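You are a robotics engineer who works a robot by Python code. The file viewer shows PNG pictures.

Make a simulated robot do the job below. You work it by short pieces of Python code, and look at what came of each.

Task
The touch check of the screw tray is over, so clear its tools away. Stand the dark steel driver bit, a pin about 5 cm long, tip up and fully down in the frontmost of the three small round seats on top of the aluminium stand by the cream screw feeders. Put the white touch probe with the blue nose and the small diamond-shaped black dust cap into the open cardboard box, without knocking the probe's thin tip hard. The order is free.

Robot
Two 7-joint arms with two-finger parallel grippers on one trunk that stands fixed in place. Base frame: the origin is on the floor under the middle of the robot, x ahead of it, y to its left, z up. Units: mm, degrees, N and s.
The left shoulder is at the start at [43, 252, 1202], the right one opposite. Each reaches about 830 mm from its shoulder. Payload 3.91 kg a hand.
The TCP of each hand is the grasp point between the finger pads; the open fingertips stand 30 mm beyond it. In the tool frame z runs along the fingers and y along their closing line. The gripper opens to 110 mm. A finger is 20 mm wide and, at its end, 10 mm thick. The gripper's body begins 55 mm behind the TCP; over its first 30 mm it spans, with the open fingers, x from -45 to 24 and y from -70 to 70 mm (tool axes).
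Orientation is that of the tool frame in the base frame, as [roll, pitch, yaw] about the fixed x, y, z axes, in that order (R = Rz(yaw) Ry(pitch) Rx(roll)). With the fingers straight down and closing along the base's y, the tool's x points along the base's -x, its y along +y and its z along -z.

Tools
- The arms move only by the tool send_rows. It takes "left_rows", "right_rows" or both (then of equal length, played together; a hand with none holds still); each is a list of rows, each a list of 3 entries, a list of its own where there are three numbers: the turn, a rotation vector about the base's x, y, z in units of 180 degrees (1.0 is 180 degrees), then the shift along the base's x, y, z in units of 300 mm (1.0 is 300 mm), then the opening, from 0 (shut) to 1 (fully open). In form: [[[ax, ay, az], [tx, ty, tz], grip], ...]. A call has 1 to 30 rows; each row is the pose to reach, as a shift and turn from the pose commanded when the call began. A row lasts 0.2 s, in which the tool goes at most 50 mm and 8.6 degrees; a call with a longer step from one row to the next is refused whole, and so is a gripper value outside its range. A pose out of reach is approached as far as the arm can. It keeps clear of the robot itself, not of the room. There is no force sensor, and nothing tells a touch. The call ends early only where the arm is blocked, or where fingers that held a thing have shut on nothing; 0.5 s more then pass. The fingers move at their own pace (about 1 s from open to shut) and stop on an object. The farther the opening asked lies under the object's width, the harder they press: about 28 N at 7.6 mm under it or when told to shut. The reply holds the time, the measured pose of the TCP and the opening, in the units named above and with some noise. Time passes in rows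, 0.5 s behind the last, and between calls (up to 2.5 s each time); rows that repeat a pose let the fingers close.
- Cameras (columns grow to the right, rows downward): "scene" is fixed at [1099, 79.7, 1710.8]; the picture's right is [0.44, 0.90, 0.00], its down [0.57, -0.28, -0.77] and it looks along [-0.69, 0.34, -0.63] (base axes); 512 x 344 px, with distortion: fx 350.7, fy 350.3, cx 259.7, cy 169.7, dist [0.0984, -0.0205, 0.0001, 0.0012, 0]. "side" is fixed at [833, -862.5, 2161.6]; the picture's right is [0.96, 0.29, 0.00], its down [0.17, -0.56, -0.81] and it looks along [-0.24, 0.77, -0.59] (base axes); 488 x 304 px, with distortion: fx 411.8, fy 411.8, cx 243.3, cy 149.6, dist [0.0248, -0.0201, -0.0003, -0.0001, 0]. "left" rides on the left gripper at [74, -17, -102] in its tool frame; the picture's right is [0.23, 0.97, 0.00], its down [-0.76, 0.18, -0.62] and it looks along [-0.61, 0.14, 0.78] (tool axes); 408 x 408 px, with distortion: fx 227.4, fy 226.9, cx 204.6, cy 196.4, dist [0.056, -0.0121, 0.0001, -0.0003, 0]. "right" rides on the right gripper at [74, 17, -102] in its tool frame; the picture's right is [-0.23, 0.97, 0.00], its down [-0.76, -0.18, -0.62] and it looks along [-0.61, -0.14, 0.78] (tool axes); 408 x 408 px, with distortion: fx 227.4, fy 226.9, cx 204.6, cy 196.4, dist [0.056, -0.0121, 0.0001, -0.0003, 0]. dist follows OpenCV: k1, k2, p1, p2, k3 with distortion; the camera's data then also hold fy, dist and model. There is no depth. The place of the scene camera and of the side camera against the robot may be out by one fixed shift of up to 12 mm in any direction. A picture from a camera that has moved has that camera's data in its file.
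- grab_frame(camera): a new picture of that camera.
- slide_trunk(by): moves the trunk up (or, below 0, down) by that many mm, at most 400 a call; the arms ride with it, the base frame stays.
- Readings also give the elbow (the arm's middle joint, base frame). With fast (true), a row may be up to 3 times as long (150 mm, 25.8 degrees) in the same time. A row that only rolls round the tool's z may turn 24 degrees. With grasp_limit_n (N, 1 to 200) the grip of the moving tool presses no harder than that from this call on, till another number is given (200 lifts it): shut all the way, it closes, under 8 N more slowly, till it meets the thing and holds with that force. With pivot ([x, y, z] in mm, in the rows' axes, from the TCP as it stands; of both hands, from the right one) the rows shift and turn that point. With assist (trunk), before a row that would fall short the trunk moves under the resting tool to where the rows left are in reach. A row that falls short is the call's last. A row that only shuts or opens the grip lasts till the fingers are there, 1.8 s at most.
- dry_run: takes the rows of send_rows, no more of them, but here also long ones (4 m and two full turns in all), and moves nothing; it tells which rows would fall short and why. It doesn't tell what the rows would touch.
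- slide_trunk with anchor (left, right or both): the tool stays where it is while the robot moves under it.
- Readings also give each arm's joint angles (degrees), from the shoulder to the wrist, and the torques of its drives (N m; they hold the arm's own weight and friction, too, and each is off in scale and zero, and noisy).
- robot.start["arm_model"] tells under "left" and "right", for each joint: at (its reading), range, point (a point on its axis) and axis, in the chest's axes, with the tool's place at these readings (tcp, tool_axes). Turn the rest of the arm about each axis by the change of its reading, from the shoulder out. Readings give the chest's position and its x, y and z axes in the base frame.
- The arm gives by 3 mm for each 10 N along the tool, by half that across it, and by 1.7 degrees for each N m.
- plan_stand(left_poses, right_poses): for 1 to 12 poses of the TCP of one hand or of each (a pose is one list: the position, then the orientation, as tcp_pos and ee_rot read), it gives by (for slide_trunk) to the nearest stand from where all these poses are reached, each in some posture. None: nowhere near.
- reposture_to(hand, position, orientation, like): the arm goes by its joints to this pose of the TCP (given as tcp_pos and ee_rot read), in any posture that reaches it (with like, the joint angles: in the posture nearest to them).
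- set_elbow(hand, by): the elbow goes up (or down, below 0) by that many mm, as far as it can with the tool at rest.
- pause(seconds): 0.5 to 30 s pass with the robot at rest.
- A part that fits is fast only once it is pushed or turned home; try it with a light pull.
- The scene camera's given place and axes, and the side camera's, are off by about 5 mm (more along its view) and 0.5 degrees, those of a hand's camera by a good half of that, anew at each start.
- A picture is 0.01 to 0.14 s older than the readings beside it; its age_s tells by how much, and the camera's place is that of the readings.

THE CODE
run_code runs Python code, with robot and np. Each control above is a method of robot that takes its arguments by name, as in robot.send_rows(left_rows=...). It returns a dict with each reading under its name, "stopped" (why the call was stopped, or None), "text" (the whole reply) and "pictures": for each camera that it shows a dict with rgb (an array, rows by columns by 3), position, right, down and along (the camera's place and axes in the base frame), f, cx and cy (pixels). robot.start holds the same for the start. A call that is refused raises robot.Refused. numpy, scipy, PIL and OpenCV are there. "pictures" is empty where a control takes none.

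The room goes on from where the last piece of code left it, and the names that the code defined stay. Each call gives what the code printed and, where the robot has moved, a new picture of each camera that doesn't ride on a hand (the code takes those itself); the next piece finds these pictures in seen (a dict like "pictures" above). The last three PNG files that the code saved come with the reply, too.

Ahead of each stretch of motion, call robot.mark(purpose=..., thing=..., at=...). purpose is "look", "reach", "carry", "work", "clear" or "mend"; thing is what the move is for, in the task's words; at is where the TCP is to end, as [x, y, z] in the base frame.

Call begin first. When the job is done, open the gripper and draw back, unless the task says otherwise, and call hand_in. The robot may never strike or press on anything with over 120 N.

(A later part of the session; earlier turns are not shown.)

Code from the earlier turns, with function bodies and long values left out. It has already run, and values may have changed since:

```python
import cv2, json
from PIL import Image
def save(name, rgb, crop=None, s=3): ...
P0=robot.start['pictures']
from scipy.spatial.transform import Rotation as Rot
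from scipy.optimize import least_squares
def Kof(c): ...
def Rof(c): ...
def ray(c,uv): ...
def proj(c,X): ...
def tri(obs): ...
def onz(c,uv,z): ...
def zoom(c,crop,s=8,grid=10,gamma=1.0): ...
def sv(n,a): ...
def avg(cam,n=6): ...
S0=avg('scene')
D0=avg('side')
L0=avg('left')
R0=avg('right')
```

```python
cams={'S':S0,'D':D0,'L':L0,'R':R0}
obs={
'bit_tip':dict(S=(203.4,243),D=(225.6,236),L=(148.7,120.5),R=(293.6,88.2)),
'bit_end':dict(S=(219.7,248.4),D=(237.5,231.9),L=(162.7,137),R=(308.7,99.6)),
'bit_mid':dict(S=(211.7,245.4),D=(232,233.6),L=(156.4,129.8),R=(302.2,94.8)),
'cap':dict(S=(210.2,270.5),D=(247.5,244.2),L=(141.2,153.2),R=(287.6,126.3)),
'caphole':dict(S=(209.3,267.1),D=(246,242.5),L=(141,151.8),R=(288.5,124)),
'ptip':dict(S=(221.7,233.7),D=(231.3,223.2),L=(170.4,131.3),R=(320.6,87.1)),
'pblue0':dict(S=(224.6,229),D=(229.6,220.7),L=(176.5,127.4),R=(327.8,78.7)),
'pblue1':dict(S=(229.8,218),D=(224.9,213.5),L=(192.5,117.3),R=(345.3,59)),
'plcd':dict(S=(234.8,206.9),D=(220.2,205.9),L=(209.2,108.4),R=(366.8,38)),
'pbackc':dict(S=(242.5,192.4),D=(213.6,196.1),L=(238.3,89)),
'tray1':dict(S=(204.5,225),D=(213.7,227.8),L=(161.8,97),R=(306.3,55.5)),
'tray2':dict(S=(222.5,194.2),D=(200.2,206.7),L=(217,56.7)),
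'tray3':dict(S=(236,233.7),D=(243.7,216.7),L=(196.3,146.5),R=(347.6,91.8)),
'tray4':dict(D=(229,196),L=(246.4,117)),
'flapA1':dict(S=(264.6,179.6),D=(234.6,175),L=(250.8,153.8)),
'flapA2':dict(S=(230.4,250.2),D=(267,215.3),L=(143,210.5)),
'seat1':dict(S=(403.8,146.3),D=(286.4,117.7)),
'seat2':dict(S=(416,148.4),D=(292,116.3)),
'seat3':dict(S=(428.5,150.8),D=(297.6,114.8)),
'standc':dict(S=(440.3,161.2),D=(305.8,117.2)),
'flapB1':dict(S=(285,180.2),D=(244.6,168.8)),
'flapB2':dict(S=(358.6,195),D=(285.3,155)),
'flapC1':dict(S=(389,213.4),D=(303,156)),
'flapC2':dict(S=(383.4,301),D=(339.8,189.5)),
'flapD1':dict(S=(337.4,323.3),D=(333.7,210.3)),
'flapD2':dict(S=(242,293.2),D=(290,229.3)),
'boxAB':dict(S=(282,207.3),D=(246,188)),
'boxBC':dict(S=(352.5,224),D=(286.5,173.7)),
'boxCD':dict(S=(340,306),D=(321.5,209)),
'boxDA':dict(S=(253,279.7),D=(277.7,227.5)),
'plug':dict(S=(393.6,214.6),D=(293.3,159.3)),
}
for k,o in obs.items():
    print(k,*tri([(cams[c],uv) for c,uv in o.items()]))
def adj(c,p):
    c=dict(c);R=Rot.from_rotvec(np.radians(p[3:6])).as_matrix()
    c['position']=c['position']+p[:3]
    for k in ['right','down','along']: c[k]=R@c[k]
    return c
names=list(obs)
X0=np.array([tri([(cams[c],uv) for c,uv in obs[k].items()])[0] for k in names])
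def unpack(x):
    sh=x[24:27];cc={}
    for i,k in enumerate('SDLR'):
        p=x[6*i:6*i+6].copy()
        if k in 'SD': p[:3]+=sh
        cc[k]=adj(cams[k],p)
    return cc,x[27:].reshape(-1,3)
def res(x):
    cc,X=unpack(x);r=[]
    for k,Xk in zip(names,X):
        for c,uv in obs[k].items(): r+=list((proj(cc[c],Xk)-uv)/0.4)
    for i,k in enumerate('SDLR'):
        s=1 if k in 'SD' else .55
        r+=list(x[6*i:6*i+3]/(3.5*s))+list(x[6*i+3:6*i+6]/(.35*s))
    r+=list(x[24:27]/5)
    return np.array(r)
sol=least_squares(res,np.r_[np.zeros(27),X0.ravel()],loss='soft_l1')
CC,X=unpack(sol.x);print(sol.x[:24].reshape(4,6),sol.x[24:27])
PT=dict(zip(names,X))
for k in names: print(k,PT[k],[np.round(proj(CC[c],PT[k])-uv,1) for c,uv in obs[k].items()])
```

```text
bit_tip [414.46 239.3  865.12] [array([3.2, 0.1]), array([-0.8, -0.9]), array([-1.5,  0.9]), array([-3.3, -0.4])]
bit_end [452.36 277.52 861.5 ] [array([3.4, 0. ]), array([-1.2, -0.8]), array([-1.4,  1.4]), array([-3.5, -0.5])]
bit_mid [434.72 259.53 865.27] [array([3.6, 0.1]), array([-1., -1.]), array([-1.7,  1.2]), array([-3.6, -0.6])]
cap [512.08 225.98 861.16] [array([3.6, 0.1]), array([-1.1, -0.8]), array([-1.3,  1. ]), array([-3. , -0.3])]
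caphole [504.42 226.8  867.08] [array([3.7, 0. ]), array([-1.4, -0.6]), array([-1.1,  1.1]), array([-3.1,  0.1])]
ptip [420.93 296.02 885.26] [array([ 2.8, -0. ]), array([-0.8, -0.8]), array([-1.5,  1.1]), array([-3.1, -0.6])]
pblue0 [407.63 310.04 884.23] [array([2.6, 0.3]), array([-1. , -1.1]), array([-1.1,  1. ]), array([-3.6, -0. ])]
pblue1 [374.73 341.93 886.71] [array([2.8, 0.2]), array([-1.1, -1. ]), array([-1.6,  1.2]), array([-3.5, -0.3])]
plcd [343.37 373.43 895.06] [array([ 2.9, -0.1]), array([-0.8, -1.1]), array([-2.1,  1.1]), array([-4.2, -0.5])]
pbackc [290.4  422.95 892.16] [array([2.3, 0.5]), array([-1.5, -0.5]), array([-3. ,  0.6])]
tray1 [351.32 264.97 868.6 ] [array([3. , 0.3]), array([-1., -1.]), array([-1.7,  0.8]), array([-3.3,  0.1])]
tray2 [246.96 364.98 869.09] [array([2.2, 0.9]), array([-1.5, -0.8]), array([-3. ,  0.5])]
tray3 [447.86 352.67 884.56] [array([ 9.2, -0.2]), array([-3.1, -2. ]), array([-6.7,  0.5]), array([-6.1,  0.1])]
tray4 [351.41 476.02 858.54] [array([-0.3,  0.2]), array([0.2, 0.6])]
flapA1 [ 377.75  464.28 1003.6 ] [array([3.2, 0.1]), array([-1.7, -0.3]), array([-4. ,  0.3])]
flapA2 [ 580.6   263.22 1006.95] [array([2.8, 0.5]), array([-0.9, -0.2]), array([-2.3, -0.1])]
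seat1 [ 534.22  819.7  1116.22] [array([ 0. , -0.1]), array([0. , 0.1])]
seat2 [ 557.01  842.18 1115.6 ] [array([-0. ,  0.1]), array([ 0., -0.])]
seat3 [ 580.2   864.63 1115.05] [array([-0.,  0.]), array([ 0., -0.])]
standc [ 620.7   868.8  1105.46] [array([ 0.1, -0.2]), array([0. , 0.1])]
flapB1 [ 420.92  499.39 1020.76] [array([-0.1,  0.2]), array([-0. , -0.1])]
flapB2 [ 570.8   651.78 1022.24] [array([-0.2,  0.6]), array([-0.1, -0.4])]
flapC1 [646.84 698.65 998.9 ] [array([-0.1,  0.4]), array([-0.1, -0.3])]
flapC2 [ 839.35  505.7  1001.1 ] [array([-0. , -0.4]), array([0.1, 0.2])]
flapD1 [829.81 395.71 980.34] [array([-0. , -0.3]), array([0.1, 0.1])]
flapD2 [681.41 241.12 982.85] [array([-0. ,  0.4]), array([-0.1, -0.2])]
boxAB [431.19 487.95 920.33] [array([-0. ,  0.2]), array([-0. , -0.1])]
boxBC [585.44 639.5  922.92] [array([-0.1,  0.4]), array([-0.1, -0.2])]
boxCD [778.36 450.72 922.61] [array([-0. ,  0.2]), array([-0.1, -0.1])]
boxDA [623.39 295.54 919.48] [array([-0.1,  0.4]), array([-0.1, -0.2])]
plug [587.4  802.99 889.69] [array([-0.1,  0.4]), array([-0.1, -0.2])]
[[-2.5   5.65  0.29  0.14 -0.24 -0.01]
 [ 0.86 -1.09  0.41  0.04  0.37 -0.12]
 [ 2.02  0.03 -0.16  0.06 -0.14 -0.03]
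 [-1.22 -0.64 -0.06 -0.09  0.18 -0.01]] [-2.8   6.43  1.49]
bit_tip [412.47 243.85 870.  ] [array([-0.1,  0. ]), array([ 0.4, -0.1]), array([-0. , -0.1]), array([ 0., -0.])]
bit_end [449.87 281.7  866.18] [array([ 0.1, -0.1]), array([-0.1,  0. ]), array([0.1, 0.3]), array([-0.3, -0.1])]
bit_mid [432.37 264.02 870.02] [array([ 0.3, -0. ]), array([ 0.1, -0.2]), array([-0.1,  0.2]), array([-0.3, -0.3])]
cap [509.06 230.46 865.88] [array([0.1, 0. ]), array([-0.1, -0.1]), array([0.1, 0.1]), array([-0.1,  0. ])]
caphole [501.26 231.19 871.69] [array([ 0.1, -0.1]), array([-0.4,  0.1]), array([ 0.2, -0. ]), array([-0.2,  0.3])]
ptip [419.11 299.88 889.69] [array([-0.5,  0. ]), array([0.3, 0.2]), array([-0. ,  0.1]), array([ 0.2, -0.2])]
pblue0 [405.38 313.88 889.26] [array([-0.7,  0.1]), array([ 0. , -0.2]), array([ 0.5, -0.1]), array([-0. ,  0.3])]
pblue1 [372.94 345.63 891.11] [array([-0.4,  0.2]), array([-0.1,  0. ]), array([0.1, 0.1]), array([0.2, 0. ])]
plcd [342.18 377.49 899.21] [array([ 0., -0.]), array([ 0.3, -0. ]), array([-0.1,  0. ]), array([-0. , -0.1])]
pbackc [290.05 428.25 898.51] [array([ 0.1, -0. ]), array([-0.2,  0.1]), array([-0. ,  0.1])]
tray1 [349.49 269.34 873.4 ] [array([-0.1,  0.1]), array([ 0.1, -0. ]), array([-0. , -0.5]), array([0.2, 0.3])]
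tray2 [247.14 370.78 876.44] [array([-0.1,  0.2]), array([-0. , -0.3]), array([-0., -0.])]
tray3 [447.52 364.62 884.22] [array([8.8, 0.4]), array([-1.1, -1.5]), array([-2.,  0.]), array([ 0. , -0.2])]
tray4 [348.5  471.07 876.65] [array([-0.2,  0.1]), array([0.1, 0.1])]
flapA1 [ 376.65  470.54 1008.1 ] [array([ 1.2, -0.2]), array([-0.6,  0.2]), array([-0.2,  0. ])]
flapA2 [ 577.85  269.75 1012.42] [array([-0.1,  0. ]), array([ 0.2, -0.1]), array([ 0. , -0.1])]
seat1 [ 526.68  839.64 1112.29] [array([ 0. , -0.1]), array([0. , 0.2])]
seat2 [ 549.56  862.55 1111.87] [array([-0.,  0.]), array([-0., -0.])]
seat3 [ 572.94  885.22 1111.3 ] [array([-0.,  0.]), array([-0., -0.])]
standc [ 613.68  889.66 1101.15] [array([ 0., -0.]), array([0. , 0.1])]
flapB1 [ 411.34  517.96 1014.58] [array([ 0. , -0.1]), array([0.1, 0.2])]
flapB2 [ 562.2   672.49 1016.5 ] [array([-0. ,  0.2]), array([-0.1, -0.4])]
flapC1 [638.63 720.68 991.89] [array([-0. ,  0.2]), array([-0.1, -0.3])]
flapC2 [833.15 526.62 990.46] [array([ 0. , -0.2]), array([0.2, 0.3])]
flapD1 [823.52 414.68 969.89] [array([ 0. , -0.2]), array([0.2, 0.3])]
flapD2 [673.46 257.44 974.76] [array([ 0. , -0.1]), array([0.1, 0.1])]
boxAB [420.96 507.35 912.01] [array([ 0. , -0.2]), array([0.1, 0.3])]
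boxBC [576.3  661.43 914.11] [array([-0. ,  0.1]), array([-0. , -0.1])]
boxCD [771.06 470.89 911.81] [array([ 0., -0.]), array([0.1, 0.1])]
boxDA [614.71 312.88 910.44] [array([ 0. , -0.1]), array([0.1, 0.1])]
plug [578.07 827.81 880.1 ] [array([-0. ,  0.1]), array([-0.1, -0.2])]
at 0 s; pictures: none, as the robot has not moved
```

```python
U=np.array([1,1,0])/2**.5;V=np.array([-1,1,0])/2**.5;Z=np.array([0,0,1.])
def uv2(u,v,z): return u*U+v*V+z*Z
def touv(X): X=np.array(X);return np.array([X@U,X@V,X[2]])
def rect(c,u0,u1,v0,v1,z,s=4,grid=20,gamma=1):
    us=np.arange(u0,u1,1/s);vs=np.arange(v1,v0,-1/s)
    uu,vv=np.meshgrid(us,vs)
    X=uu[...,None]*U+vv[...,None]*V+z*Z
    Y=(X.reshape(-1,3)-c['position'])@Rof(c).T
    x=Y[:,0]/Y[:,2];y=Y[:,1]/Y[:,2];r2=x*x+y*y;k=c['dist']
    f=1+k[0]*r2+k[1]*r2*r2
    xd=x*f+2*k[2]*x*y+k[3]*(r2+2*x*x);yd=y*f+k[2]*(r2+2*y*y)+2*k[3]*x*y
    mx=(xd*c['f']+c['cx']).reshape(uu.shape).astype(np.float32);my=(yd*c['fy']+c['cy']).reshape(uu.shape).astype(np.float32)
    a=cv2.remap(np.array(c['rgb'],np.float32),mx,my,cv2.INTER_CUBIC).clip(0,255)
    if not grid: return a
    a=(255*(a/255)**gamma).astype(np.uint8).copy()
    for u in range(int(np.ceil(u0/grid)*grid),int(u1),grid):
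        cv2.putText(a,str(u),(int((u-u0)*s)-12,12),0,.4,(0,255,255),1)
        for v in range(int(np.ceil(v0/grid)*grid),int(v1),grid): cv2.circle(a,(int((u-u0)*s),int((v1-v)*s)),1,(0,255,255),-1)
    for v in range(int(np.ceil(v0/grid)*grid),int(v1),grid): cv2.putText(a,str(v),(0,int((v1-v)*s)+4),0,.4,(0,255,255),1)
    return a
for k in names: print(k,touv(PT[k]))
sv('a.png',np.hstack([rect(CC[k],430,590,-240,-90,870,s=3) for k in 'SLR']))
sv('b.png',np.hstack([rect(CC[k],430,590,-100,120,898,s=3) for k in 'SLR']))
sv('c.png',zoom(S0,(0,0,270,120),s=5))
print('pendant', touv(tri([(CC['S'],(195,167)),(CC['D'],(162,203)),(CC['L'],(276,53))])[0]), touv(tri([(CC['S'],(240,147)),(CC['D'],(196,167))])[0]))
print('fixture', touv(tri([(CC['S'],(239,311)),(CC['D'],(294.5,240.5)),(CC['R'],(296,186))])[0]))
```

```text
bit_tip [ 464.09 -119.23  870.  ]
bit_end [ 517.3  -118.92  866.18]
bit_mid [ 492.42 -119.04  870.02]
cap [ 522.92 -197.    865.88]
caphole [ 517.92 -190.97  871.69]
ptip [508.4  -84.31 889.69]
pblue0 [508.6  -64.7  889.26]
pblue1 [508.1  -19.31 891.11]
plcd [508.88  24.97 899.21]
pbackc [507.91  97.72 898.51]
tray1 [437.58 -56.68 873.4 ]
tray2 [436.94  87.43 876.44]
tray3 [574.28 -58.62 884.22]
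tray4 [579.52  86.67 876.65]
flapA1 [ 599.06   66.39 1008.1 ]
flapA2 [ 599.35 -217.86 1012.42]
seat1 [ 966.13  221.29 1112.29]
seat2 [ 998.51  221.32 1111.87]
seat3 [1031.07  220.82 1111.3 ]
standc [1063.02  195.14 1101.15]
flapB1 [ 657.11   75.4  1014.58]
flapB2 [ 873.06   77.99 1016.5 ]
flapC1 [961.18  58.02 991.89]
flapC2 [ 961.5  -216.75  990.46]
flapD1 [ 875.54 -289.09  969.89]
flapD2 [ 658.25 -294.17  974.76]
boxAB [656.41  61.08 912.01]
boxBC [875.21  60.2  914.11]
boxCD [ 878.19 -212.25  911.81]
boxDA [ 655.91 -213.43  910.44]
plug [994.1  176.59 880.1 ]
pendant [358.91 141.44 953.27] [ 469.13  184.87 1020.09]
fixture [ 658.85 -312.59  922.89]
at 0 s; pictures: a.png, b.png, c.png
```

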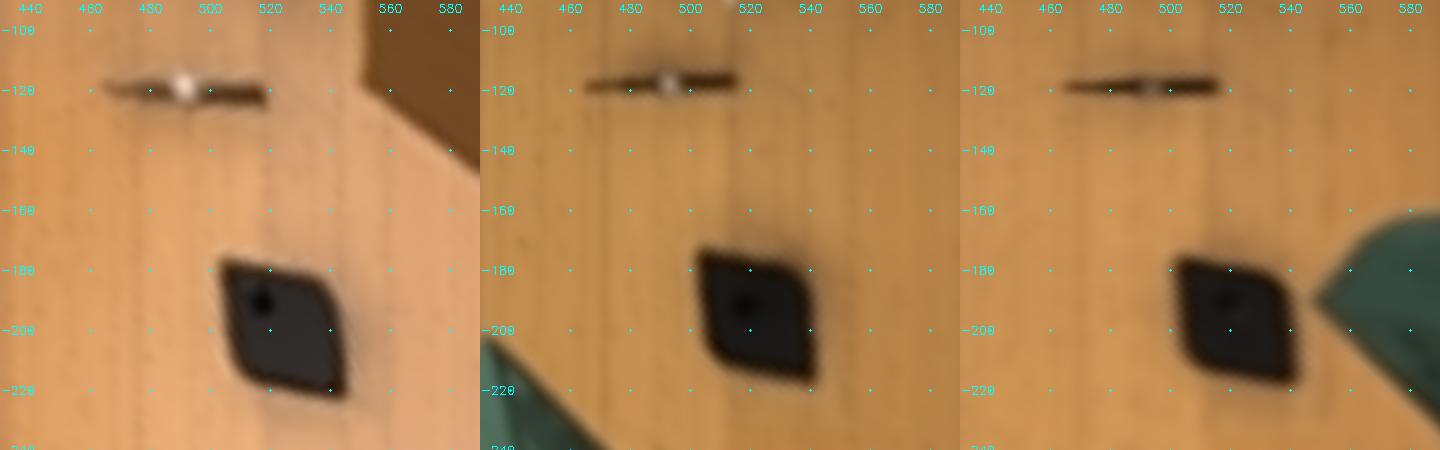

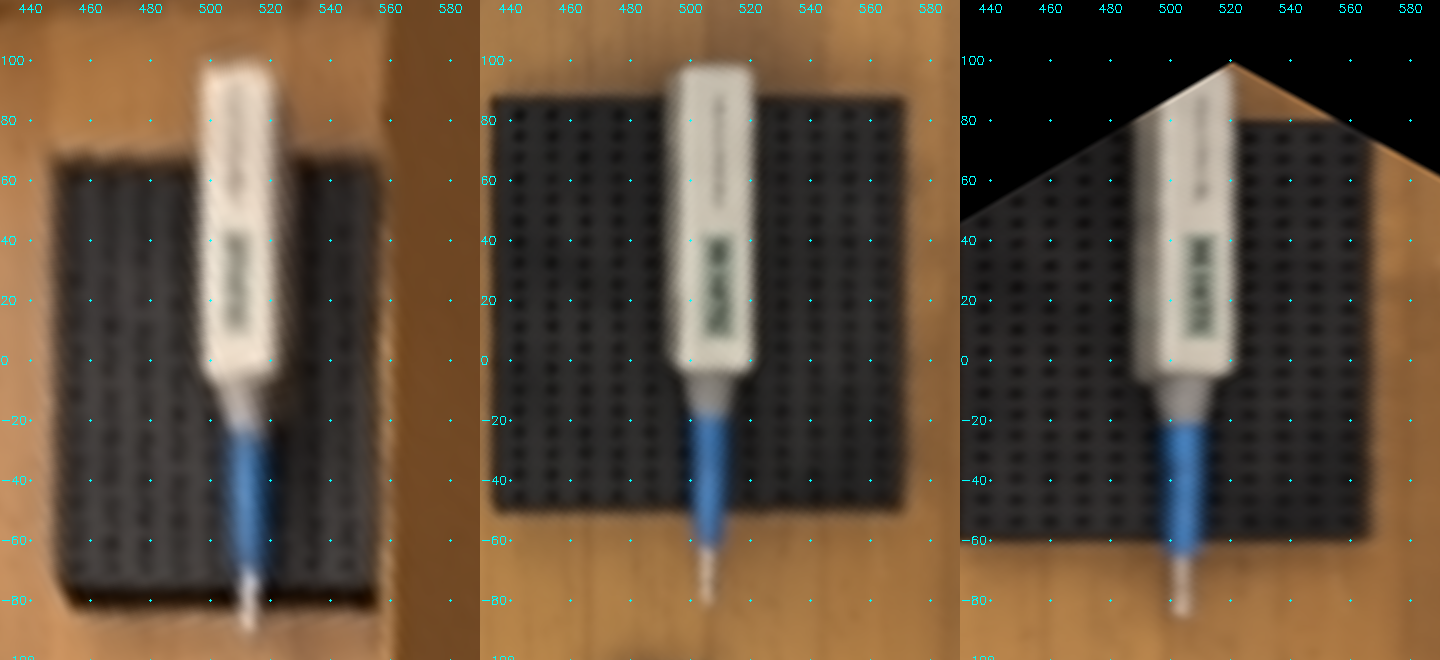

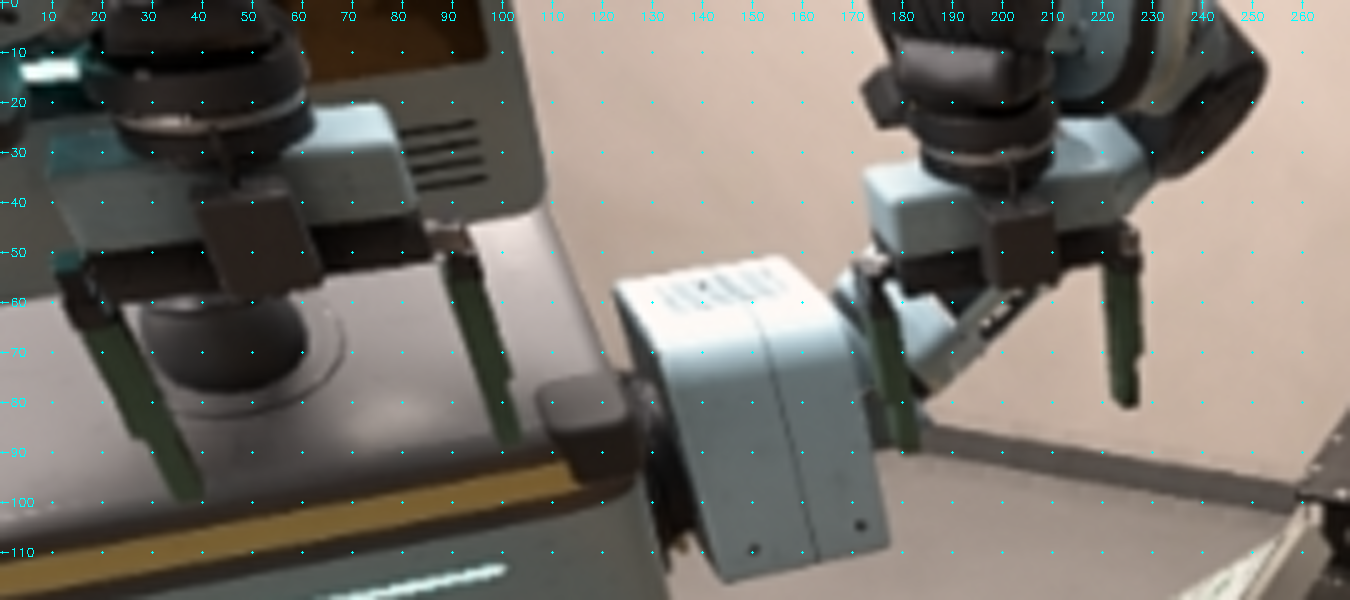

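```python
AM=robot.start['arm_model']['left']
CH=dict(p=np.array(robot.start['chest position']),R=np.array(robot.start['chest axes']).T)
def fk(q,ch=None):
    ch=ch or CH
    R=np.eye(3);t=np.zeros(3);pts=[]
    for i in range(7):
        a=np.array(AM['axis'][i]);p=np.array(AM['point'][i])
        pts.append(ch['R']@(R@p+t)+ch['p'])
        Ri=Rot.from_rotvec(a/np.linalg.norm(a)*np.radians(q[i]-AM['at'][i])).as_matrix()
        t=R@(p-Ri@p)+t;R=R@Ri
    return ch['R']@(R@np.array(AM['tcp'])+t)+ch['p'],ch['R']@R@np.array(AM['tool_axes']).T,np.array(pts)
print(fk(AM['at']))
def Rdown(head): # fingers down, tool x heading
    h=np.radians(head);x=np.array([np.cos(h),np.sin(h),0]);z=-Z
    return Rot.from_matrix(np.c_[x,np.cross(z,x),z])
def Rhor(head,camup):
    h=np.radians(head);z=np.array([np.cos(h),np.sin(h),0]);x=Z if camup else -Z
    return Rot.from_matrix(np.c_[x,np.cross(z,x),z])
def eul(R): return list(map(float,R.as_euler('xyz',degrees=True)))
seat=np.array([527,840,1143.])
for head in [60,70,80,90,100,110]:
    for up in [0,1]:
        R=Rhor(head,up);p=seat-R.apply([0,0,28])
        print(head,up,robot.plan_stand(left_poses=[list(map(float,p))+eul(R)])['text'])
for p,h in [(uv2(508.5,38,910),315),(uv2(740,-30,905),315),(uv2(523,-197,897),324),(uv2(478,-119,897),45)]:
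    print(p,robot.plan_stand(left_poses=[list(map(float,p))+eul(Rdown(h))])['text'])
r=robot.grab_frame(camera='left');print(r['text'],r.keys())
```

```text
(array([ 256.22,  347.99, 1319.  ]), array([[-1., -0.,  0.],
       [-0.,  1., -0.],
       [-0., -0., -1.]]), array([[  43.22,  181.81, 1201.52],
       [  43.19,  251.81, 1201.52],
       [  35.75,  338.1 , 1251.12],
       [  40.14,  530.6 , 1385.62],
       [ 114.67,  485.13, 1439.95],
       [ 256.22,  347.98, 1509.07],
       [ 256.21,  347.99, 1454.01]]))
solution.py:74: UserWarning: Gimbal lock detected. Setting third angle to zero since it is not possible to uniquely determine all angles.
60 0 by: -100.0
60 1 by: -100.0
70 0 by: -100.0
70 1 by: -100.0
80 0 by: -100.0
80 1 by: -100.0
90 0 by: -100.0
90 1 by: -100.0
100 0 by: None
100 1 by: None
110 0 by: None
110 1 by: None
[332.69 386.43 910.  ] by: 0.0
[544.47 502.05 905.  ] by: -200.0
[509.12 230.52 897.  ] by: 0.0
[422.14 253.85 897.  ] by: 0.0
taken dict_keys(['stopped', 'text', 'taken', 'pictures'])
at 0 s; pictures: scene, side
```

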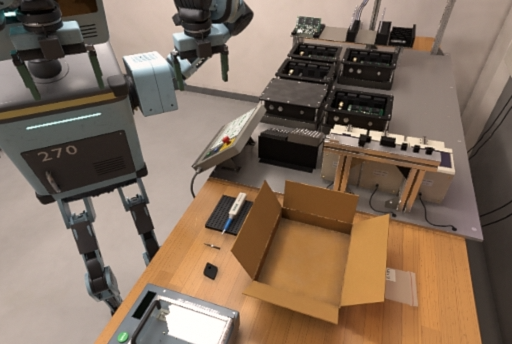

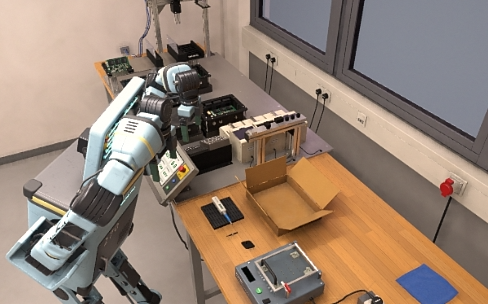

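```python
import warnings;warnings.filterwarnings('ignore')
def pose(p,R): return list(map(float,p))+eul(R)
for u,v in [(700,-30),(710,-40),(720,-40),(730,-40),(700,-150),(720,-150),(750,-150)]:
    print(u,v,robot.plan_stand(left_poses=[pose(uv2(u,v,905),Rdown(315))])['text'])
CMD=dict(p=np.array([256.,348,1319]),R=Rdown(180),g=1.0)
def row(p,R,g): 
    return [list(map(float,(R*CMD['R'].inv()).as_rotvec()/np.pi)),list(map(float,(np.array(p)-CMD['p'])/300)),float(g)]
r=robot.dry_run(left_rows=[row(uv2(470,40,1150),Rdown(260),.7),row(uv2(508,38,1000),Rdown(315),.5),row(uv2(508,38,910),Rdown(315),.5),row(uv2(508,30,1080),Rdown(315),.5),row(uv2(710,-40,1080),Rdown(315),.5),row(uv2(710,-40,905),Rdown(315),.5)])
print(r)
for head in [60,70,80,90]:
    R=Rhor(head,0);p=seat-R.apply([0,0,28])
    print(head,np.linalg.norm(p-R.apply([0,0,190])-[43,252,1202]),robot.dry_run(left_rows=[row(p,R,1)])['text'])
```

```text
700 -30 by: -100.0
710 -40 by: -100.0
720 -40 by: -100.0
730 -40 by: -200.0
700 -150 by: -200.0
720 -150 by: -200.0
750 -150 by: -200.0
{'stopped': None, 'text': 'every row is in reach', 'every row is in reach': '', 'pictures': {}}
60 550.8827454936222 left hand would fall short: row 1 (row 1: joint 5 at its end (1 is at the shoulder); short by 64.0 mm and 12.0 degrees; another posture of the arm reaches the last pose; with assist the robot looks for a place from which the rows are in reach)
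70 563.8469858651391 every row is in reach
80 584.7117862090518 every row is in reach
90 612.0759756762227 every row is in reach
at 0 s; pictures: scene, side
```

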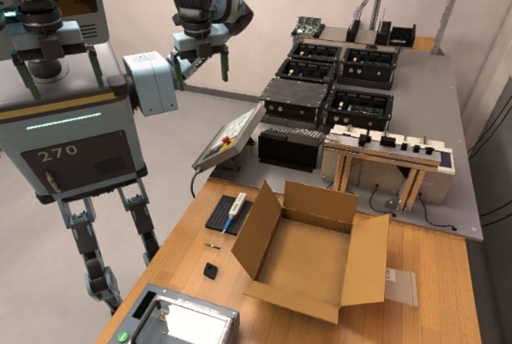

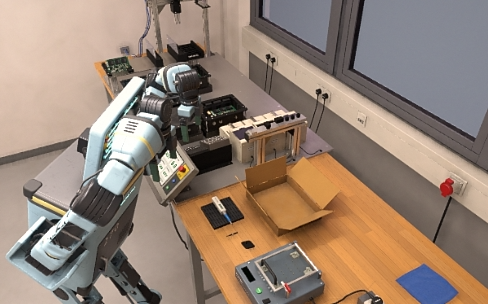

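```python
from scipy.interpolate import PchipInterpolator
from scipy.spatial.transform import RotationSpline, Slerp
def plan(wps,vmax=40,wmax=8.0,nmin=1,ramp=3):
    # wps: list of (p,R,g); smooth path from the commanded pose
    P=np.array([CMD['p']]+[np.array(w[0],float) for w in wps]);Rs=Rot.concatenate([CMD['R']]+[w[1] for w in wps]);G=[CMD['g']]+[w[2] for w in wps]
    d=[max(np.linalg.norm(P[i+1]-P[i])/vmax,np.degrees((Rs[i+1]*Rs[i].inv()).magnitude())/wmax,1e-3) for i in range(len(wps))]
    t=np.r_[0,np.cumsum(d)];fp=PchipInterpolator(t,P);fr=Slerp(t,Rs)
    tt=np.linspace(0,t[-1],600);pp=fp(tt);rr=fr(tt)
    ds=np.maximum(np.linalg.norm(np.diff(pp,axis=0),axis=1)/vmax,np.degrees((rr[1:]*rr[:-1].inv()).magnitude())/wmax)+1e-9
    s=np.r_[0,np.cumsum(ds)];n=max(nmin,1)
    while True:
        k=np.arange(n);w=np.minimum(1,np.minimum((k+1)/ramp,(n-k)/ramp))
        if w.sum()>=s[-1]: break
        n+=1
    ti=np.clip(np.interp(np.cumsum(w)/w.sum()*s[-1],s,tt),0,t[-1])
    return [(fp(x),fr(x),float(np.interp(x,t,G))) for x in ti]
LOG=[]
def show(r):
    print('stopped:',r['stopped'],'| t',r['time'],'pos',r['left_tcp_pos'],'uv',touv(r['left_tcp_pos']),'rot',r['left_ee_rot'],'w',r['left_width'],'\n q',r['left_joint angles'],'tq',r['left_joint torques'],'elbow',r['left_elbow'],'chest',r['chest position'],'\n cmd',CMD['p'])
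def run(path,**kw):
    r=robot.send_rows(left_rows=[row(*x) for x in path],**kw)
    CMD.update(p=np.array(path[-1][0]),R=path[-1][1],g=path[-1][2]);LOG.append((dict(CMD),r));show(r)
    if r['stopped']: print(r['text'])
    return r
def dry(path): return robot.dry_run(left_rows=[row(*x) for x in path])['text']
print(touv(onz(CC['S'],(262,104),1030)))
path=plan([(uv2(490,40,1080),Rdown(290),.6),(uv2(508.5,38,975),Rdown(315),.5)],wmax=8.4,ramp=2)
print(len(path),dry(path))
robot.mark(purpose='reach',thing='white touch probe',at=list(map(float,uv2(508.5,38,910))))
r=run(path);print(r['text'],r['pictures'].keys())
L1=avg('left');sv('a.png',zoom(L1,(0,0,408,270),s=3,grid=20))
```

```text
[ 452.02  470.75 1030.  ]
18 every row is in reach
stopped: None | t 4.3 pos [332.9, 386.6, 975.6] uv [508.76  37.97 975.6 ] rot [179.7, 0.4, -44.7] w 54.1 
 q [-3.8, 125.6, -2.8, 130.7, -79.5, 47.9, -1.6] tq [9.58, 9.39, 5.67, -1.72, -0.09, -0.03, -0.02] elbow [146.6, 522.6, 1367.2] chest [24.3, -0.1, 1208.3] 
 cmd [332.69 386.43 975.  ]
time: 4.3
left_tcp_pos: [332.9, 386.6, 975.6]
left_ee_rot: [179.7, 0.4, -44.7]
left_width: 54.1
left_joint angles: [-3.8, 125.6, -2.8, 130.7, -79.5, 47.9, -1.6]
left_joint torques: [9.58, 9.39, 5.67, -1.72, -0.09, -0.03, -0.02]
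left_elbow: [146.6, 522.6, 1367.2]
right_tcp_pos: [295.5, 45.7, 1381.1]
right_ee_rot: [179.9, 0.1, 180.0]
right_width: 109.9
right_joint angles: [157.4, 2.5, -79.8, 77.2, -43.2, 108.1, -92.8]
right_joint torques: [8.8, 7.15, 4.61, -3.44, 0.1, -0.12, -0.03]
right_elbow: [261.7, -234.3, 1453.8]
left joints allow a turn about the tool's z of: [170.0, -180.0]
trunk travel left (down, up): [-459.0, 56.0]
chest position: [24.3, -0.1, 1208.3]
chest axes: [[0.9446, 0.0, -0.3282], [0.0, 1.0, -0.0001], [0.3282, 0.0001, 0.9446]] dict_keys([])
at 4 s; pictures: scene, side, a.png
```

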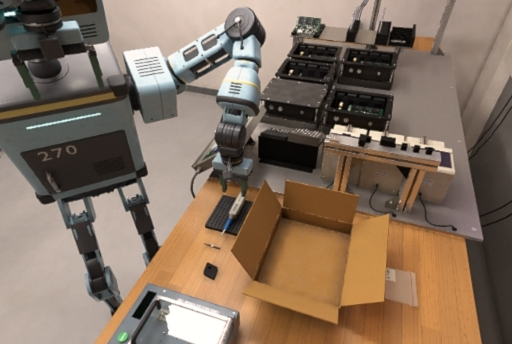

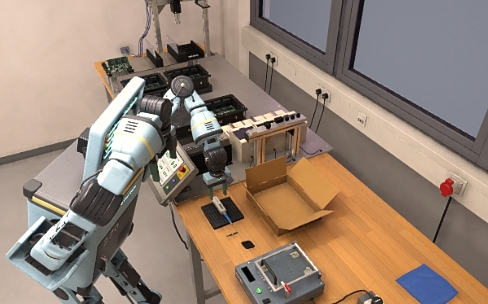

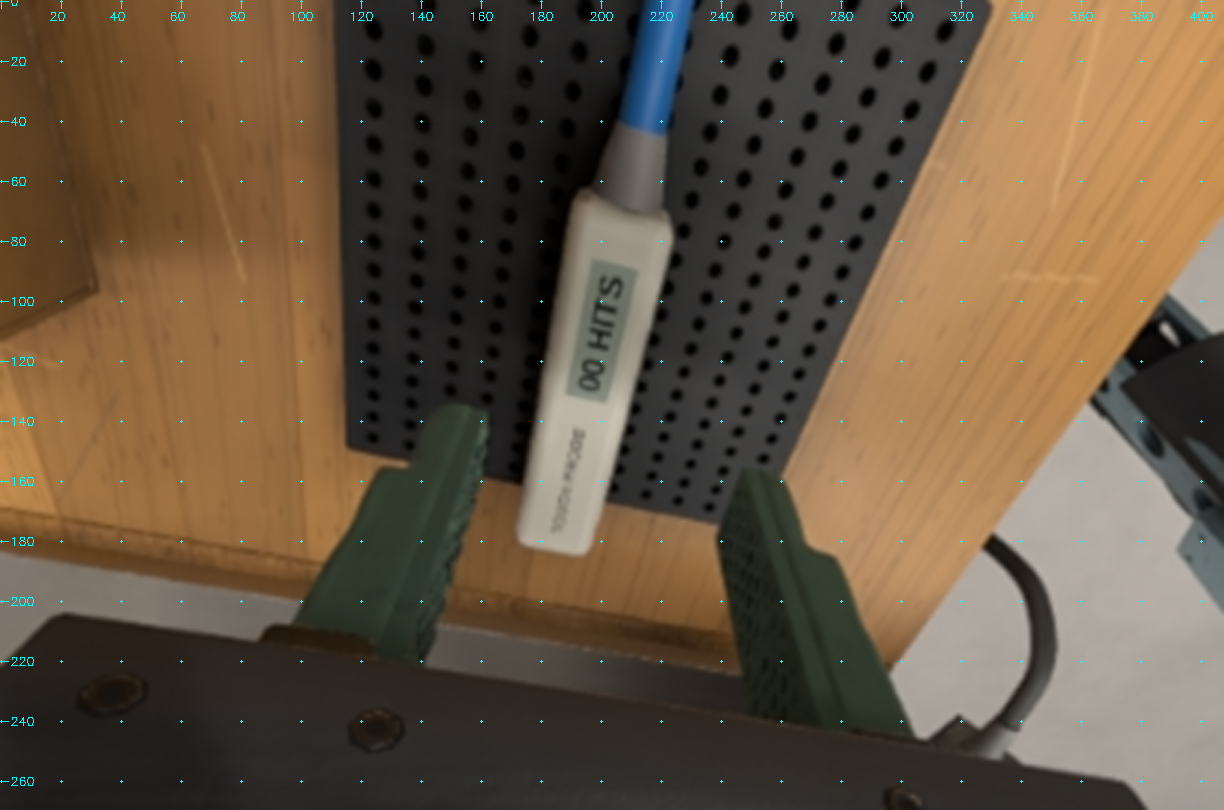

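```python
for k,uv in dict(plcd=(200,110),tray4=(115,148.5),pbackc=(184,183),pblue1=(214.3,43)).items():
    X,e=tri([(CC[c],u) for c,u in obs[k].items()]+[(L1,uv)]);print(k,touv(X),e,touv(onz(L1,uv,PT[k][2])))
sv('a.png',np.hstack([rect(L1,430,590,-60,120,899,s=4),rect(L1,430,590,-60,120,876,s=4)]))
fr=[robot.grab_frame(camera='left')['pictures']['left'] for i in range(4)]
for f in fr: print(f['position'],list(f['along']),f['age_s'])
```

```text
plcd [509.77  24.08 898.19] [array([0.2, 0.4]), array([0.6, 0.2]), array([-0.2,  0.4]), array([-0.4,  0.6]), array([3.3, 7. ])] [513.52  19.11 899.21]
tray4 [582.04  85.73 874.02] [array([0.4, 0.5]), array([-0. ,  0.8]), array([2.2, 3.7])] [583.29  80.63 876.65]
pbackc [509.61  96.71 896.66] [array([0.4, 0.7]), array([0.3, 0.4]), array([-0.2,  0.8]), array([2.8, 5.1])] [513.48  89.9  898.51]
pblue1 [509.44 -20.   890.72] [array([-0. ,  0.5]), array([0.3, 0.1]), array([0.2, 0.6]), array([0.2, 0.7]), array([4.1, 6.8])] [513.13 -23.03 891.11]
[ 397.8  344.1 1077.5] [np.float64(-0.5354), np.float64(0.3243), np.float64(-0.7799)] 0.037
[ 397.8  344.1 1077.5] [np.float64(-0.5354), np.float64(0.3243), np.float64(-0.7799)] 0.037
[ 397.8  344.1 1077.5] [np.float64(-0.5354), np.float64(0.3243), np.float64(-0.7799)] 0.037
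[ 397.8  344.1 1077.5] [np.float64(-0.5354), np.float64(0.3243), np.float64(-0.7799)] 0.037
at 4 s; pictures: a.png
```

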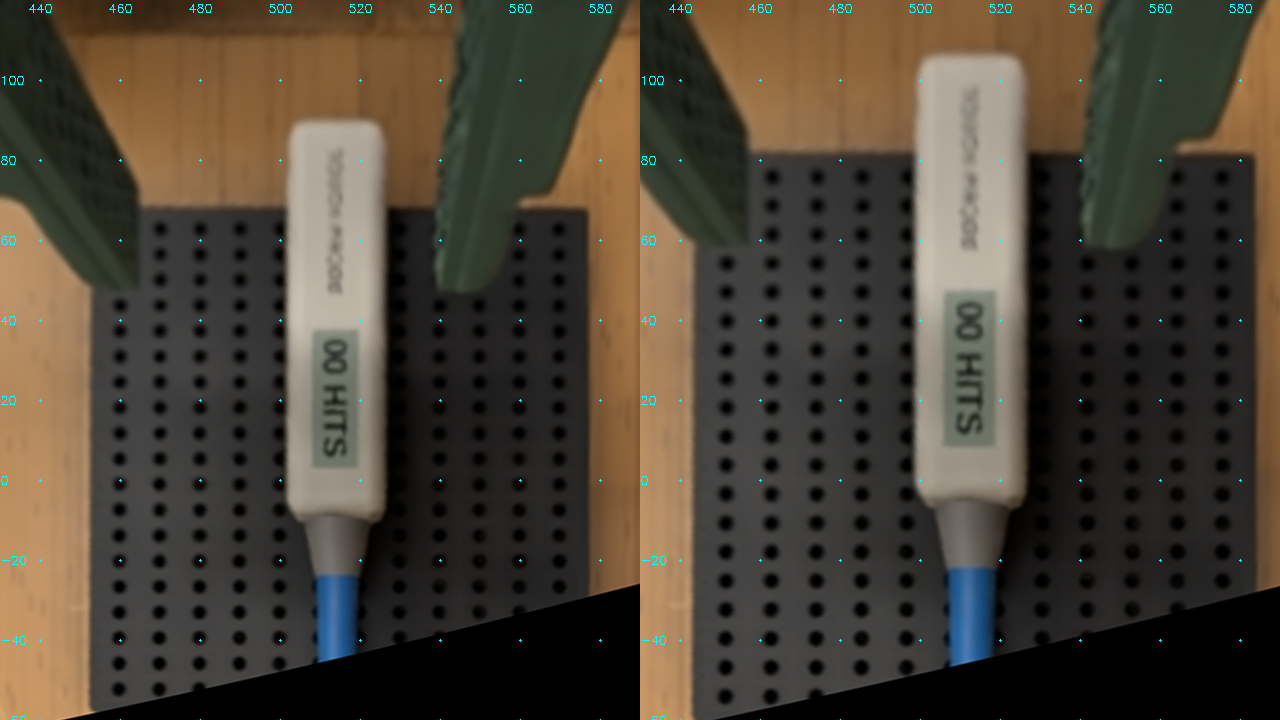

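```python
def projf(c,X):
    Y=(np.atleast_2d(X)-c['position'])@Rof(c).T
    x=Y[:,0]/Y[:,2];y=Y[:,1]/Y[:,2];r2=x*x+y*y;k=c['dist'];f=1+k[0]*r2+k[1]*r2*r2
    return np.c_[(x*f+2*k[2]*x*y+k[3]*(r2+2*x*x))*c['f']+c['cx'],(y*f+k[2]*(r2+2*y*y)+2*k[3]*x*y)*c['fy']+c['cy']]
def adjc(c,p): # correction in the camera's own frame
    M=Rof(c).T;return adj(c,np.r_[M@p[:3],M@p[3:6]])
def Tof(r): return np.array(r['left_tcp_pos']),Rot.from_euler('xyz',r['left_ee_rot'],degrees=True)
def intool(c,r):
    p,R=Tof(r);c=dict(c);c['position']=R.inv().apply(c['position']-p)
    for k in ['right','down','along']: c[k]=R.inv().apply(c[k])
    return c
for c,rr in [(P0['left'],robot.start),(L0,robot.start),(L1,LOG[-1][1])]:
    t=intool(c,rr);print(t['position'],list(np.round(t['right'],4)),list(np.round(t['along'],4)))
cams['L1']=L1
del obs['tray3']['S']
for k,uv in dict(plcd=(200,110),tray4=(115,148.5),pbackc=(184,183),pblue1=(214.3,43)).items(): obs[k]['L1']=uv
del obs['pblue1']['L1']
a=zoom(L1,(120,120,280,200),s=8)
t1=intool(L1,LOG[-1][1])
for x in [-10,0,10]:
    for y in [-37,-27,27,37]:
        for z in [30,0]:
            q=(projf(t1,[x,y,z])[0]-[120,120]+.5)*8;cv2.circle(a,tuple(map(int,q)),3,(255,0,0),-1)
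sv('a.png',a)
sv('b.png',np.hstack([rect(c,370,600,-80,140,868,s=2) for c in [CC['L'],L1,CC['R']]]))
```

```text
[  74.23  -18.07 -103.3 ] [np.float64(0.2268), np.float64(0.9739), np.float64(0.0002)] [np.float64(-0.6056), np.float64(0.1409), np.float64(0.7831)]
[  74.23  -18.07 -103.3 ] [np.float64(0.2268), np.float64(0.9739), np.float64(0.0002)] [np.float64(-0.6056), np.float64(0.1409), np.float64(0.7831)]
[  75.31  -14.9  -102.51] [np.float64(0.2257), np.float64(0.9742), np.float64(-0.0027)] [np.float64(-0.6032), np.float64(0.142), np.float64(0.7849)]
at 4 s; pictures: a.png, b.png
```

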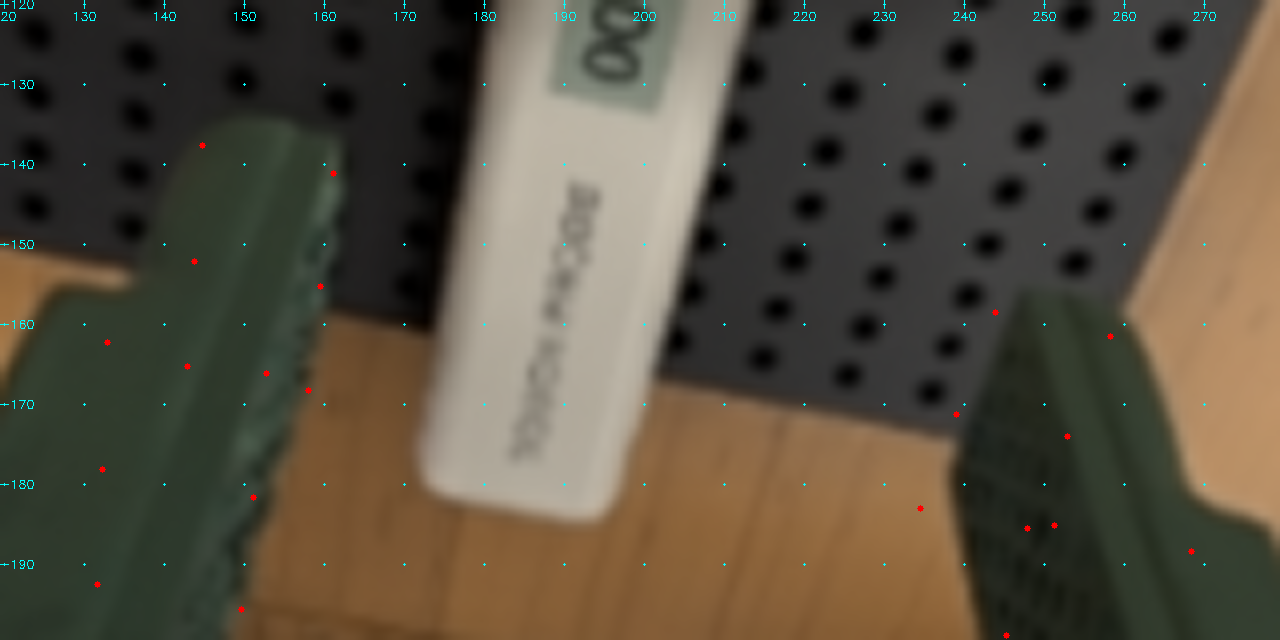

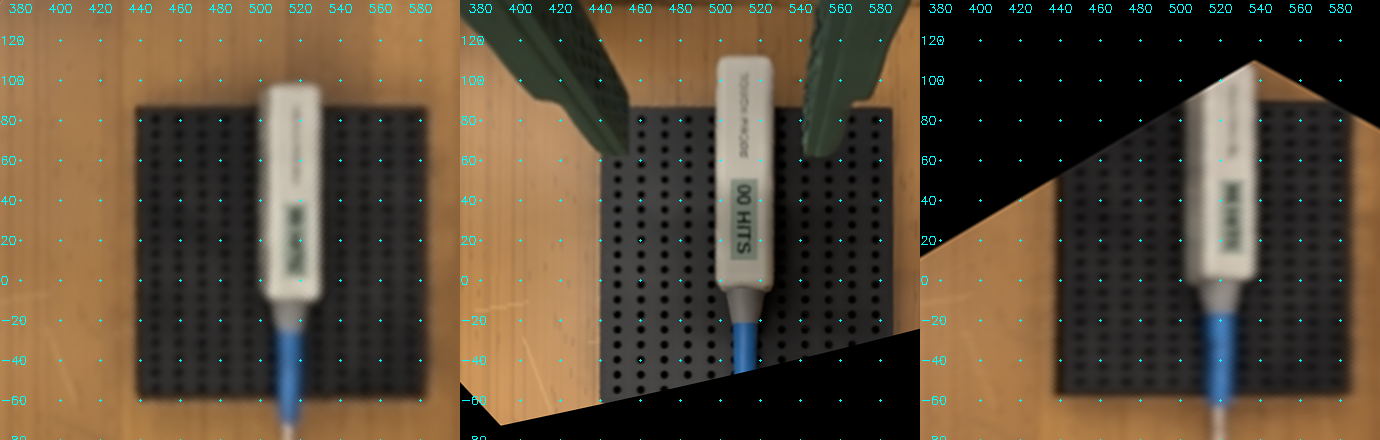

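```python
def fromrect(c,px,py,u0,v1,s,z): return tuple(projf(c,uv2(u0+px/s,v1-py/s,z))[0])
# nominal mount
NOM=intool(L0,robot.start);NOM['position']=np.array([74.,-17,-102])
def camat(p,R,mount,rgb=None):
    c=dict(mount);c['position']=p+R.apply(mount['position'])
    for k in ['right','down','along']: c[k]=R.apply(mount[k])
    c['rgb']=rgb;return c
VW={'L':(L0,robot.start),'L1':(L1,LOG[-1][1])}
sv('a.png',np.hstack([rect(c,425,595,-70,100,874,s=4,gamma=.6) for c in [CC['L'],L1]]))
sv('b.png',np.hstack([zoom(L0,(85,115,135,175),s=10,gamma=.6),zoom(L0,(265,150,315,210),s=10,gamma=.6)]))
```

```text
at 4 s; pictures: a.png, b.png
```

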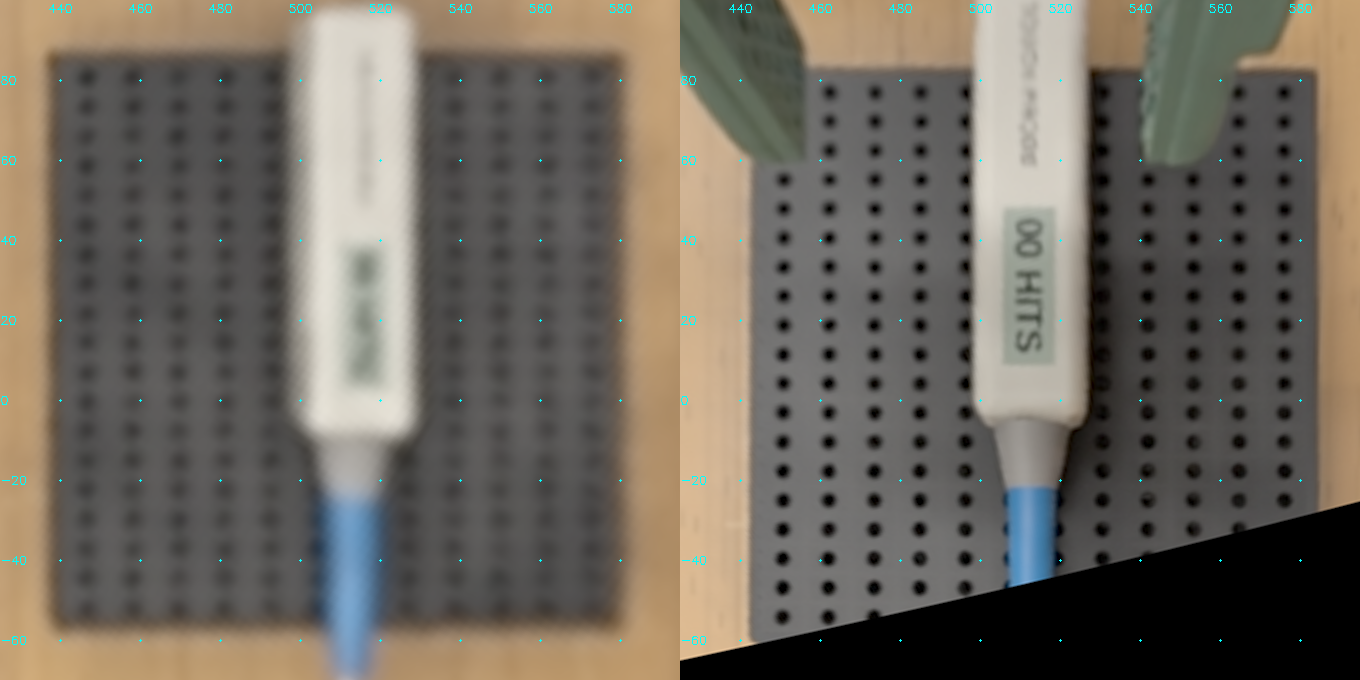

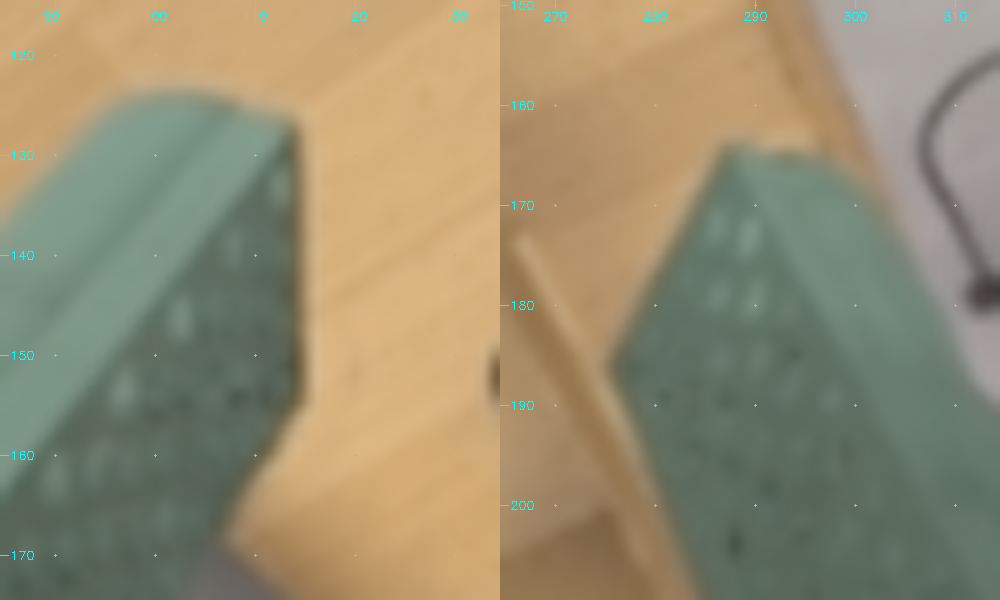

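```python
for i,(a,b) in enumerate([((87,609),(783,617)),((133,77),(829,92)),((87,165),(783,180)),((591,77),(1283,93)),((589,491),(1285,500)),((178,609),(874,617)),((225,77),(920,92)),((454,491),(1148,500)),((225,343),(920,354))]):
    obs['h%d'%i]=dict(L=fromrect(CC['L'],*a,425,100,4,874),L1=fromrect(L1,b[0]-680,b[1],425,100,4,874))
FING=[([10,-55,30],(114.6,126.3)),([-10,-55,30],(115.2,155)),([10,55,30],(287.2,163.4)),([-10,55,30],(275.4,186.5)),([10,27.1,30],(247,155.7)),([-10,27.1,30],(238.2,178.5)),([10,-27.1,30],(162.3,136.5))]
def BA(obs,usefing=True,verbose=True):
    names=list(obs);vs=list(VW)
    X0=np.array([tri([(cams[c] if c in 'SDR' else VW[c][0],uv) for c,uv in obs[k].items()])[0] for k in names])
    n0=27+6*len(vs)
    idx={c:[i for i,k in enumerate(names) if c in obs[k]] for c in list('SDR')+vs}
    UV={c:np.array([obs[names[i]][c] for i in idx[c]]) for c in idx}
    def unpack(x):
        cc={}
        for i,k in enumerate('SDR'):
            p=x[6*i:6*i+6].copy()
            if k in 'SD': p[:3]+=x[24:27]
            cc[k]=adj(cams[k],p)
        m=adj(NOM,x[18:24])
        for i,k in enumerate(vs):
            p,R=Tof(VW[k][1]);e=x[27+6*i:33+6*i]
            cc[k]=camat(p+e[:3],Rot.from_rotvec(np.radians(e[3:]))*R,m,VW[k][0]['rgb'])
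        return cc,m,x[n0:].reshape(-1,3)
    def res(x):
        cc,m,X=unpack(x);r=[]
        for c in idx:
            if idx[c]: r+=list(((projf(cc[c],X[idx[c]])-UV[c])/0.35).ravel())
        for i,s in enumerate([1,1,.55,.55]): r+=list(x[6*i:6*i+3]/(3.5*s))+list(x[6*i+3:6*i+6]/(.4*s))
        r+=list(x[24:27]/5)
        for i in range(len(vs)): r+=list(x[27+6*i:30+6*i]/.3)+list(x[30+6*i:33+6*i]/.1)
        if usefing: r+=list(((projf(m,[f[0] for f in FING])-[f[1] for f in FING])/.7).ravel())
        return np.array(r)
    sol=least_squares(res,np.r_[np.zeros(n0),X0.ravel()],loss='soft_l1')
    cc,m,X=unpack(sol.x)
    if verbose:
        print('cost',sol.cost);print(sol.x[:24].reshape(4,6),sol.x[24:27]);print(sol.x[27:n0].reshape(-1,6))
        print('fing',(projf(m,[f[0] for f in FING])-[f[1] for f in FING]).T)
    return cc,m,dict(zip(names,X))
for uf in [False,True]:
    CC,MNT,PT=BA(obs,uf)
    for k in ['plcd','pbackc','h0','h3','tray4','bit_tip','bit_end','cap','caphole','flapA1','flapA2','boxAB','boxDA','boxBC','flapB1','seat1']: print(k,touv(PT[k]))
```

```text
cost 27.350159350840432
[[-1.64  8.41  0.07  0.24 -0.46 -0.12]
 [ 1.37 -2.18  0.86  0.08  0.26 -0.15]
 [-0.35  0.21 -0.81 -0.05  0.13 -0.02]
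 [-2.01  1.03 -0.48 -0.28 -0.17  0.07]] [-0.43  3.41  1.99]
[[ 0.03 -0.   -0.    0.02 -0.03  0.01]
 [-0.02 -0.01  0.01 -0.02  0.   -0.02]]
fing [[ 0.67  0.68  0.16 -0.73  0.15 -0.83  0.75]
 [-1.84 -0.78 -2.17 -1.33 -2.78 -0.48 -1.52]]
plcd [513.69  25.92 892.75]
pbackc [513.47 100.03 891.42]
h0 [450.53 -49.76 872.39]
h3 [576.97  82.97 871.73]
tray4 [585.66  89.01 870.69]
bit_tip [ 468.69 -119.24  863.54]
bit_end [ 522.36 -118.95  859.91]
cap [ 527.87 -197.65  859.92]
caphole [ 522.77 -191.55  865.75]
flapA1 [ 605.45   67.98 1002.4 ]
flapA2 [ 604.33 -218.82 1008.13]
boxAB [662.23  61.68 906.42]
boxDA [ 661.31 -214.6   905.74]
boxBC [882.14  60.58 909.15]
flapB1 [ 662.63   75.94 1009.74]
seat1 [ 973.07  222.45 1108.62]
cost 31.57830463792207
[[-1.56  8.63 -0.02  0.22 -0.49 -0.11]
 [ 1.41 -2.37  0.88  0.07  0.24 -0.13]
 [-0.3   0.06 -1.11 -0.08  0.13 -0.02]
 [-1.36  1.14  0.82 -0.24 -0.25  0.06]] [-0.24  3.07  1.82]
[[ 0.04  0.    0.    0.02 -0.04  0.  ]
 [-0.03 -0.01  0.01 -0.02  0.   -0.02]]
fing [[ 0.04  0.1   0.34 -0.62  0.14 -0.88  0.36]
 [-0.32  0.72 -0.59  0.21 -1.22  1.04  0.01]]
plcd [513.69  25.59 891.43]
pbackc [513.46  99.77 890.11]
h0 [450.56 -50.12 871.03]
h3 [577.    82.68 870.51]
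tray4 [585.69  88.74 869.47]
bit_tip [ 468.7  -119.69  862.32]
bit_end [ 522.41 -119.4   858.71]
cap [ 527.93 -198.17  858.79]
caphole [ 522.83 -192.07  864.62]
flapA1 [ 605.46   67.87 1001.08]
flapA2 [ 604.41 -219.22 1007.08]
boxAB [662.33  61.43 905.13]
boxDA [ 661.44 -215.04  904.63]
boxBC [882.38  60.4  907.86]
flapB1 [ 662.7    75.74 1008.52]
seat1 [ 973.31  222.51 1107.4 ]
at 4 s; pictures: none, as the robot has not moved
```

```python
pg=uv2(513.6,38,904)
robot.mark(purpose='reach',thing='white touch probe',at=list(map(float,pg)))
path=plan([(uv2(513.6,38,935),Rdown(315),.45),(pg,Rdown(315),.42)],vmax=22,ramp=2)
path+=[(pg,Rdown(315),0.0)]
r=run(path,grasp_limit_n=20)
L2=avg('left');VW['L2']=(L2,r);sv('a.png',zoom(L2,(0,0,408,270),s=3,grid=20))
```

```text
stopped: None | t 6.7 pos [336.2, 390.1, 904.0] uv [513.57  38.11 904.  ] rot [179.8, -0.3, -45.0] w 25.4 
 q [-20.9, 125.5, 1.0, 126.5, -91.3, 39.2, 5.5] tq [10.78, 8.28, 5.05, -0.55, -0.04, 0.02, 0.06] elbow [188.1, 523.8, 1330.5] chest [23.8, 0.2, 1208.8] 
 cmd [336.3  390.04 904.  ]
at 7 s; pictures: scene, side, a.png
```

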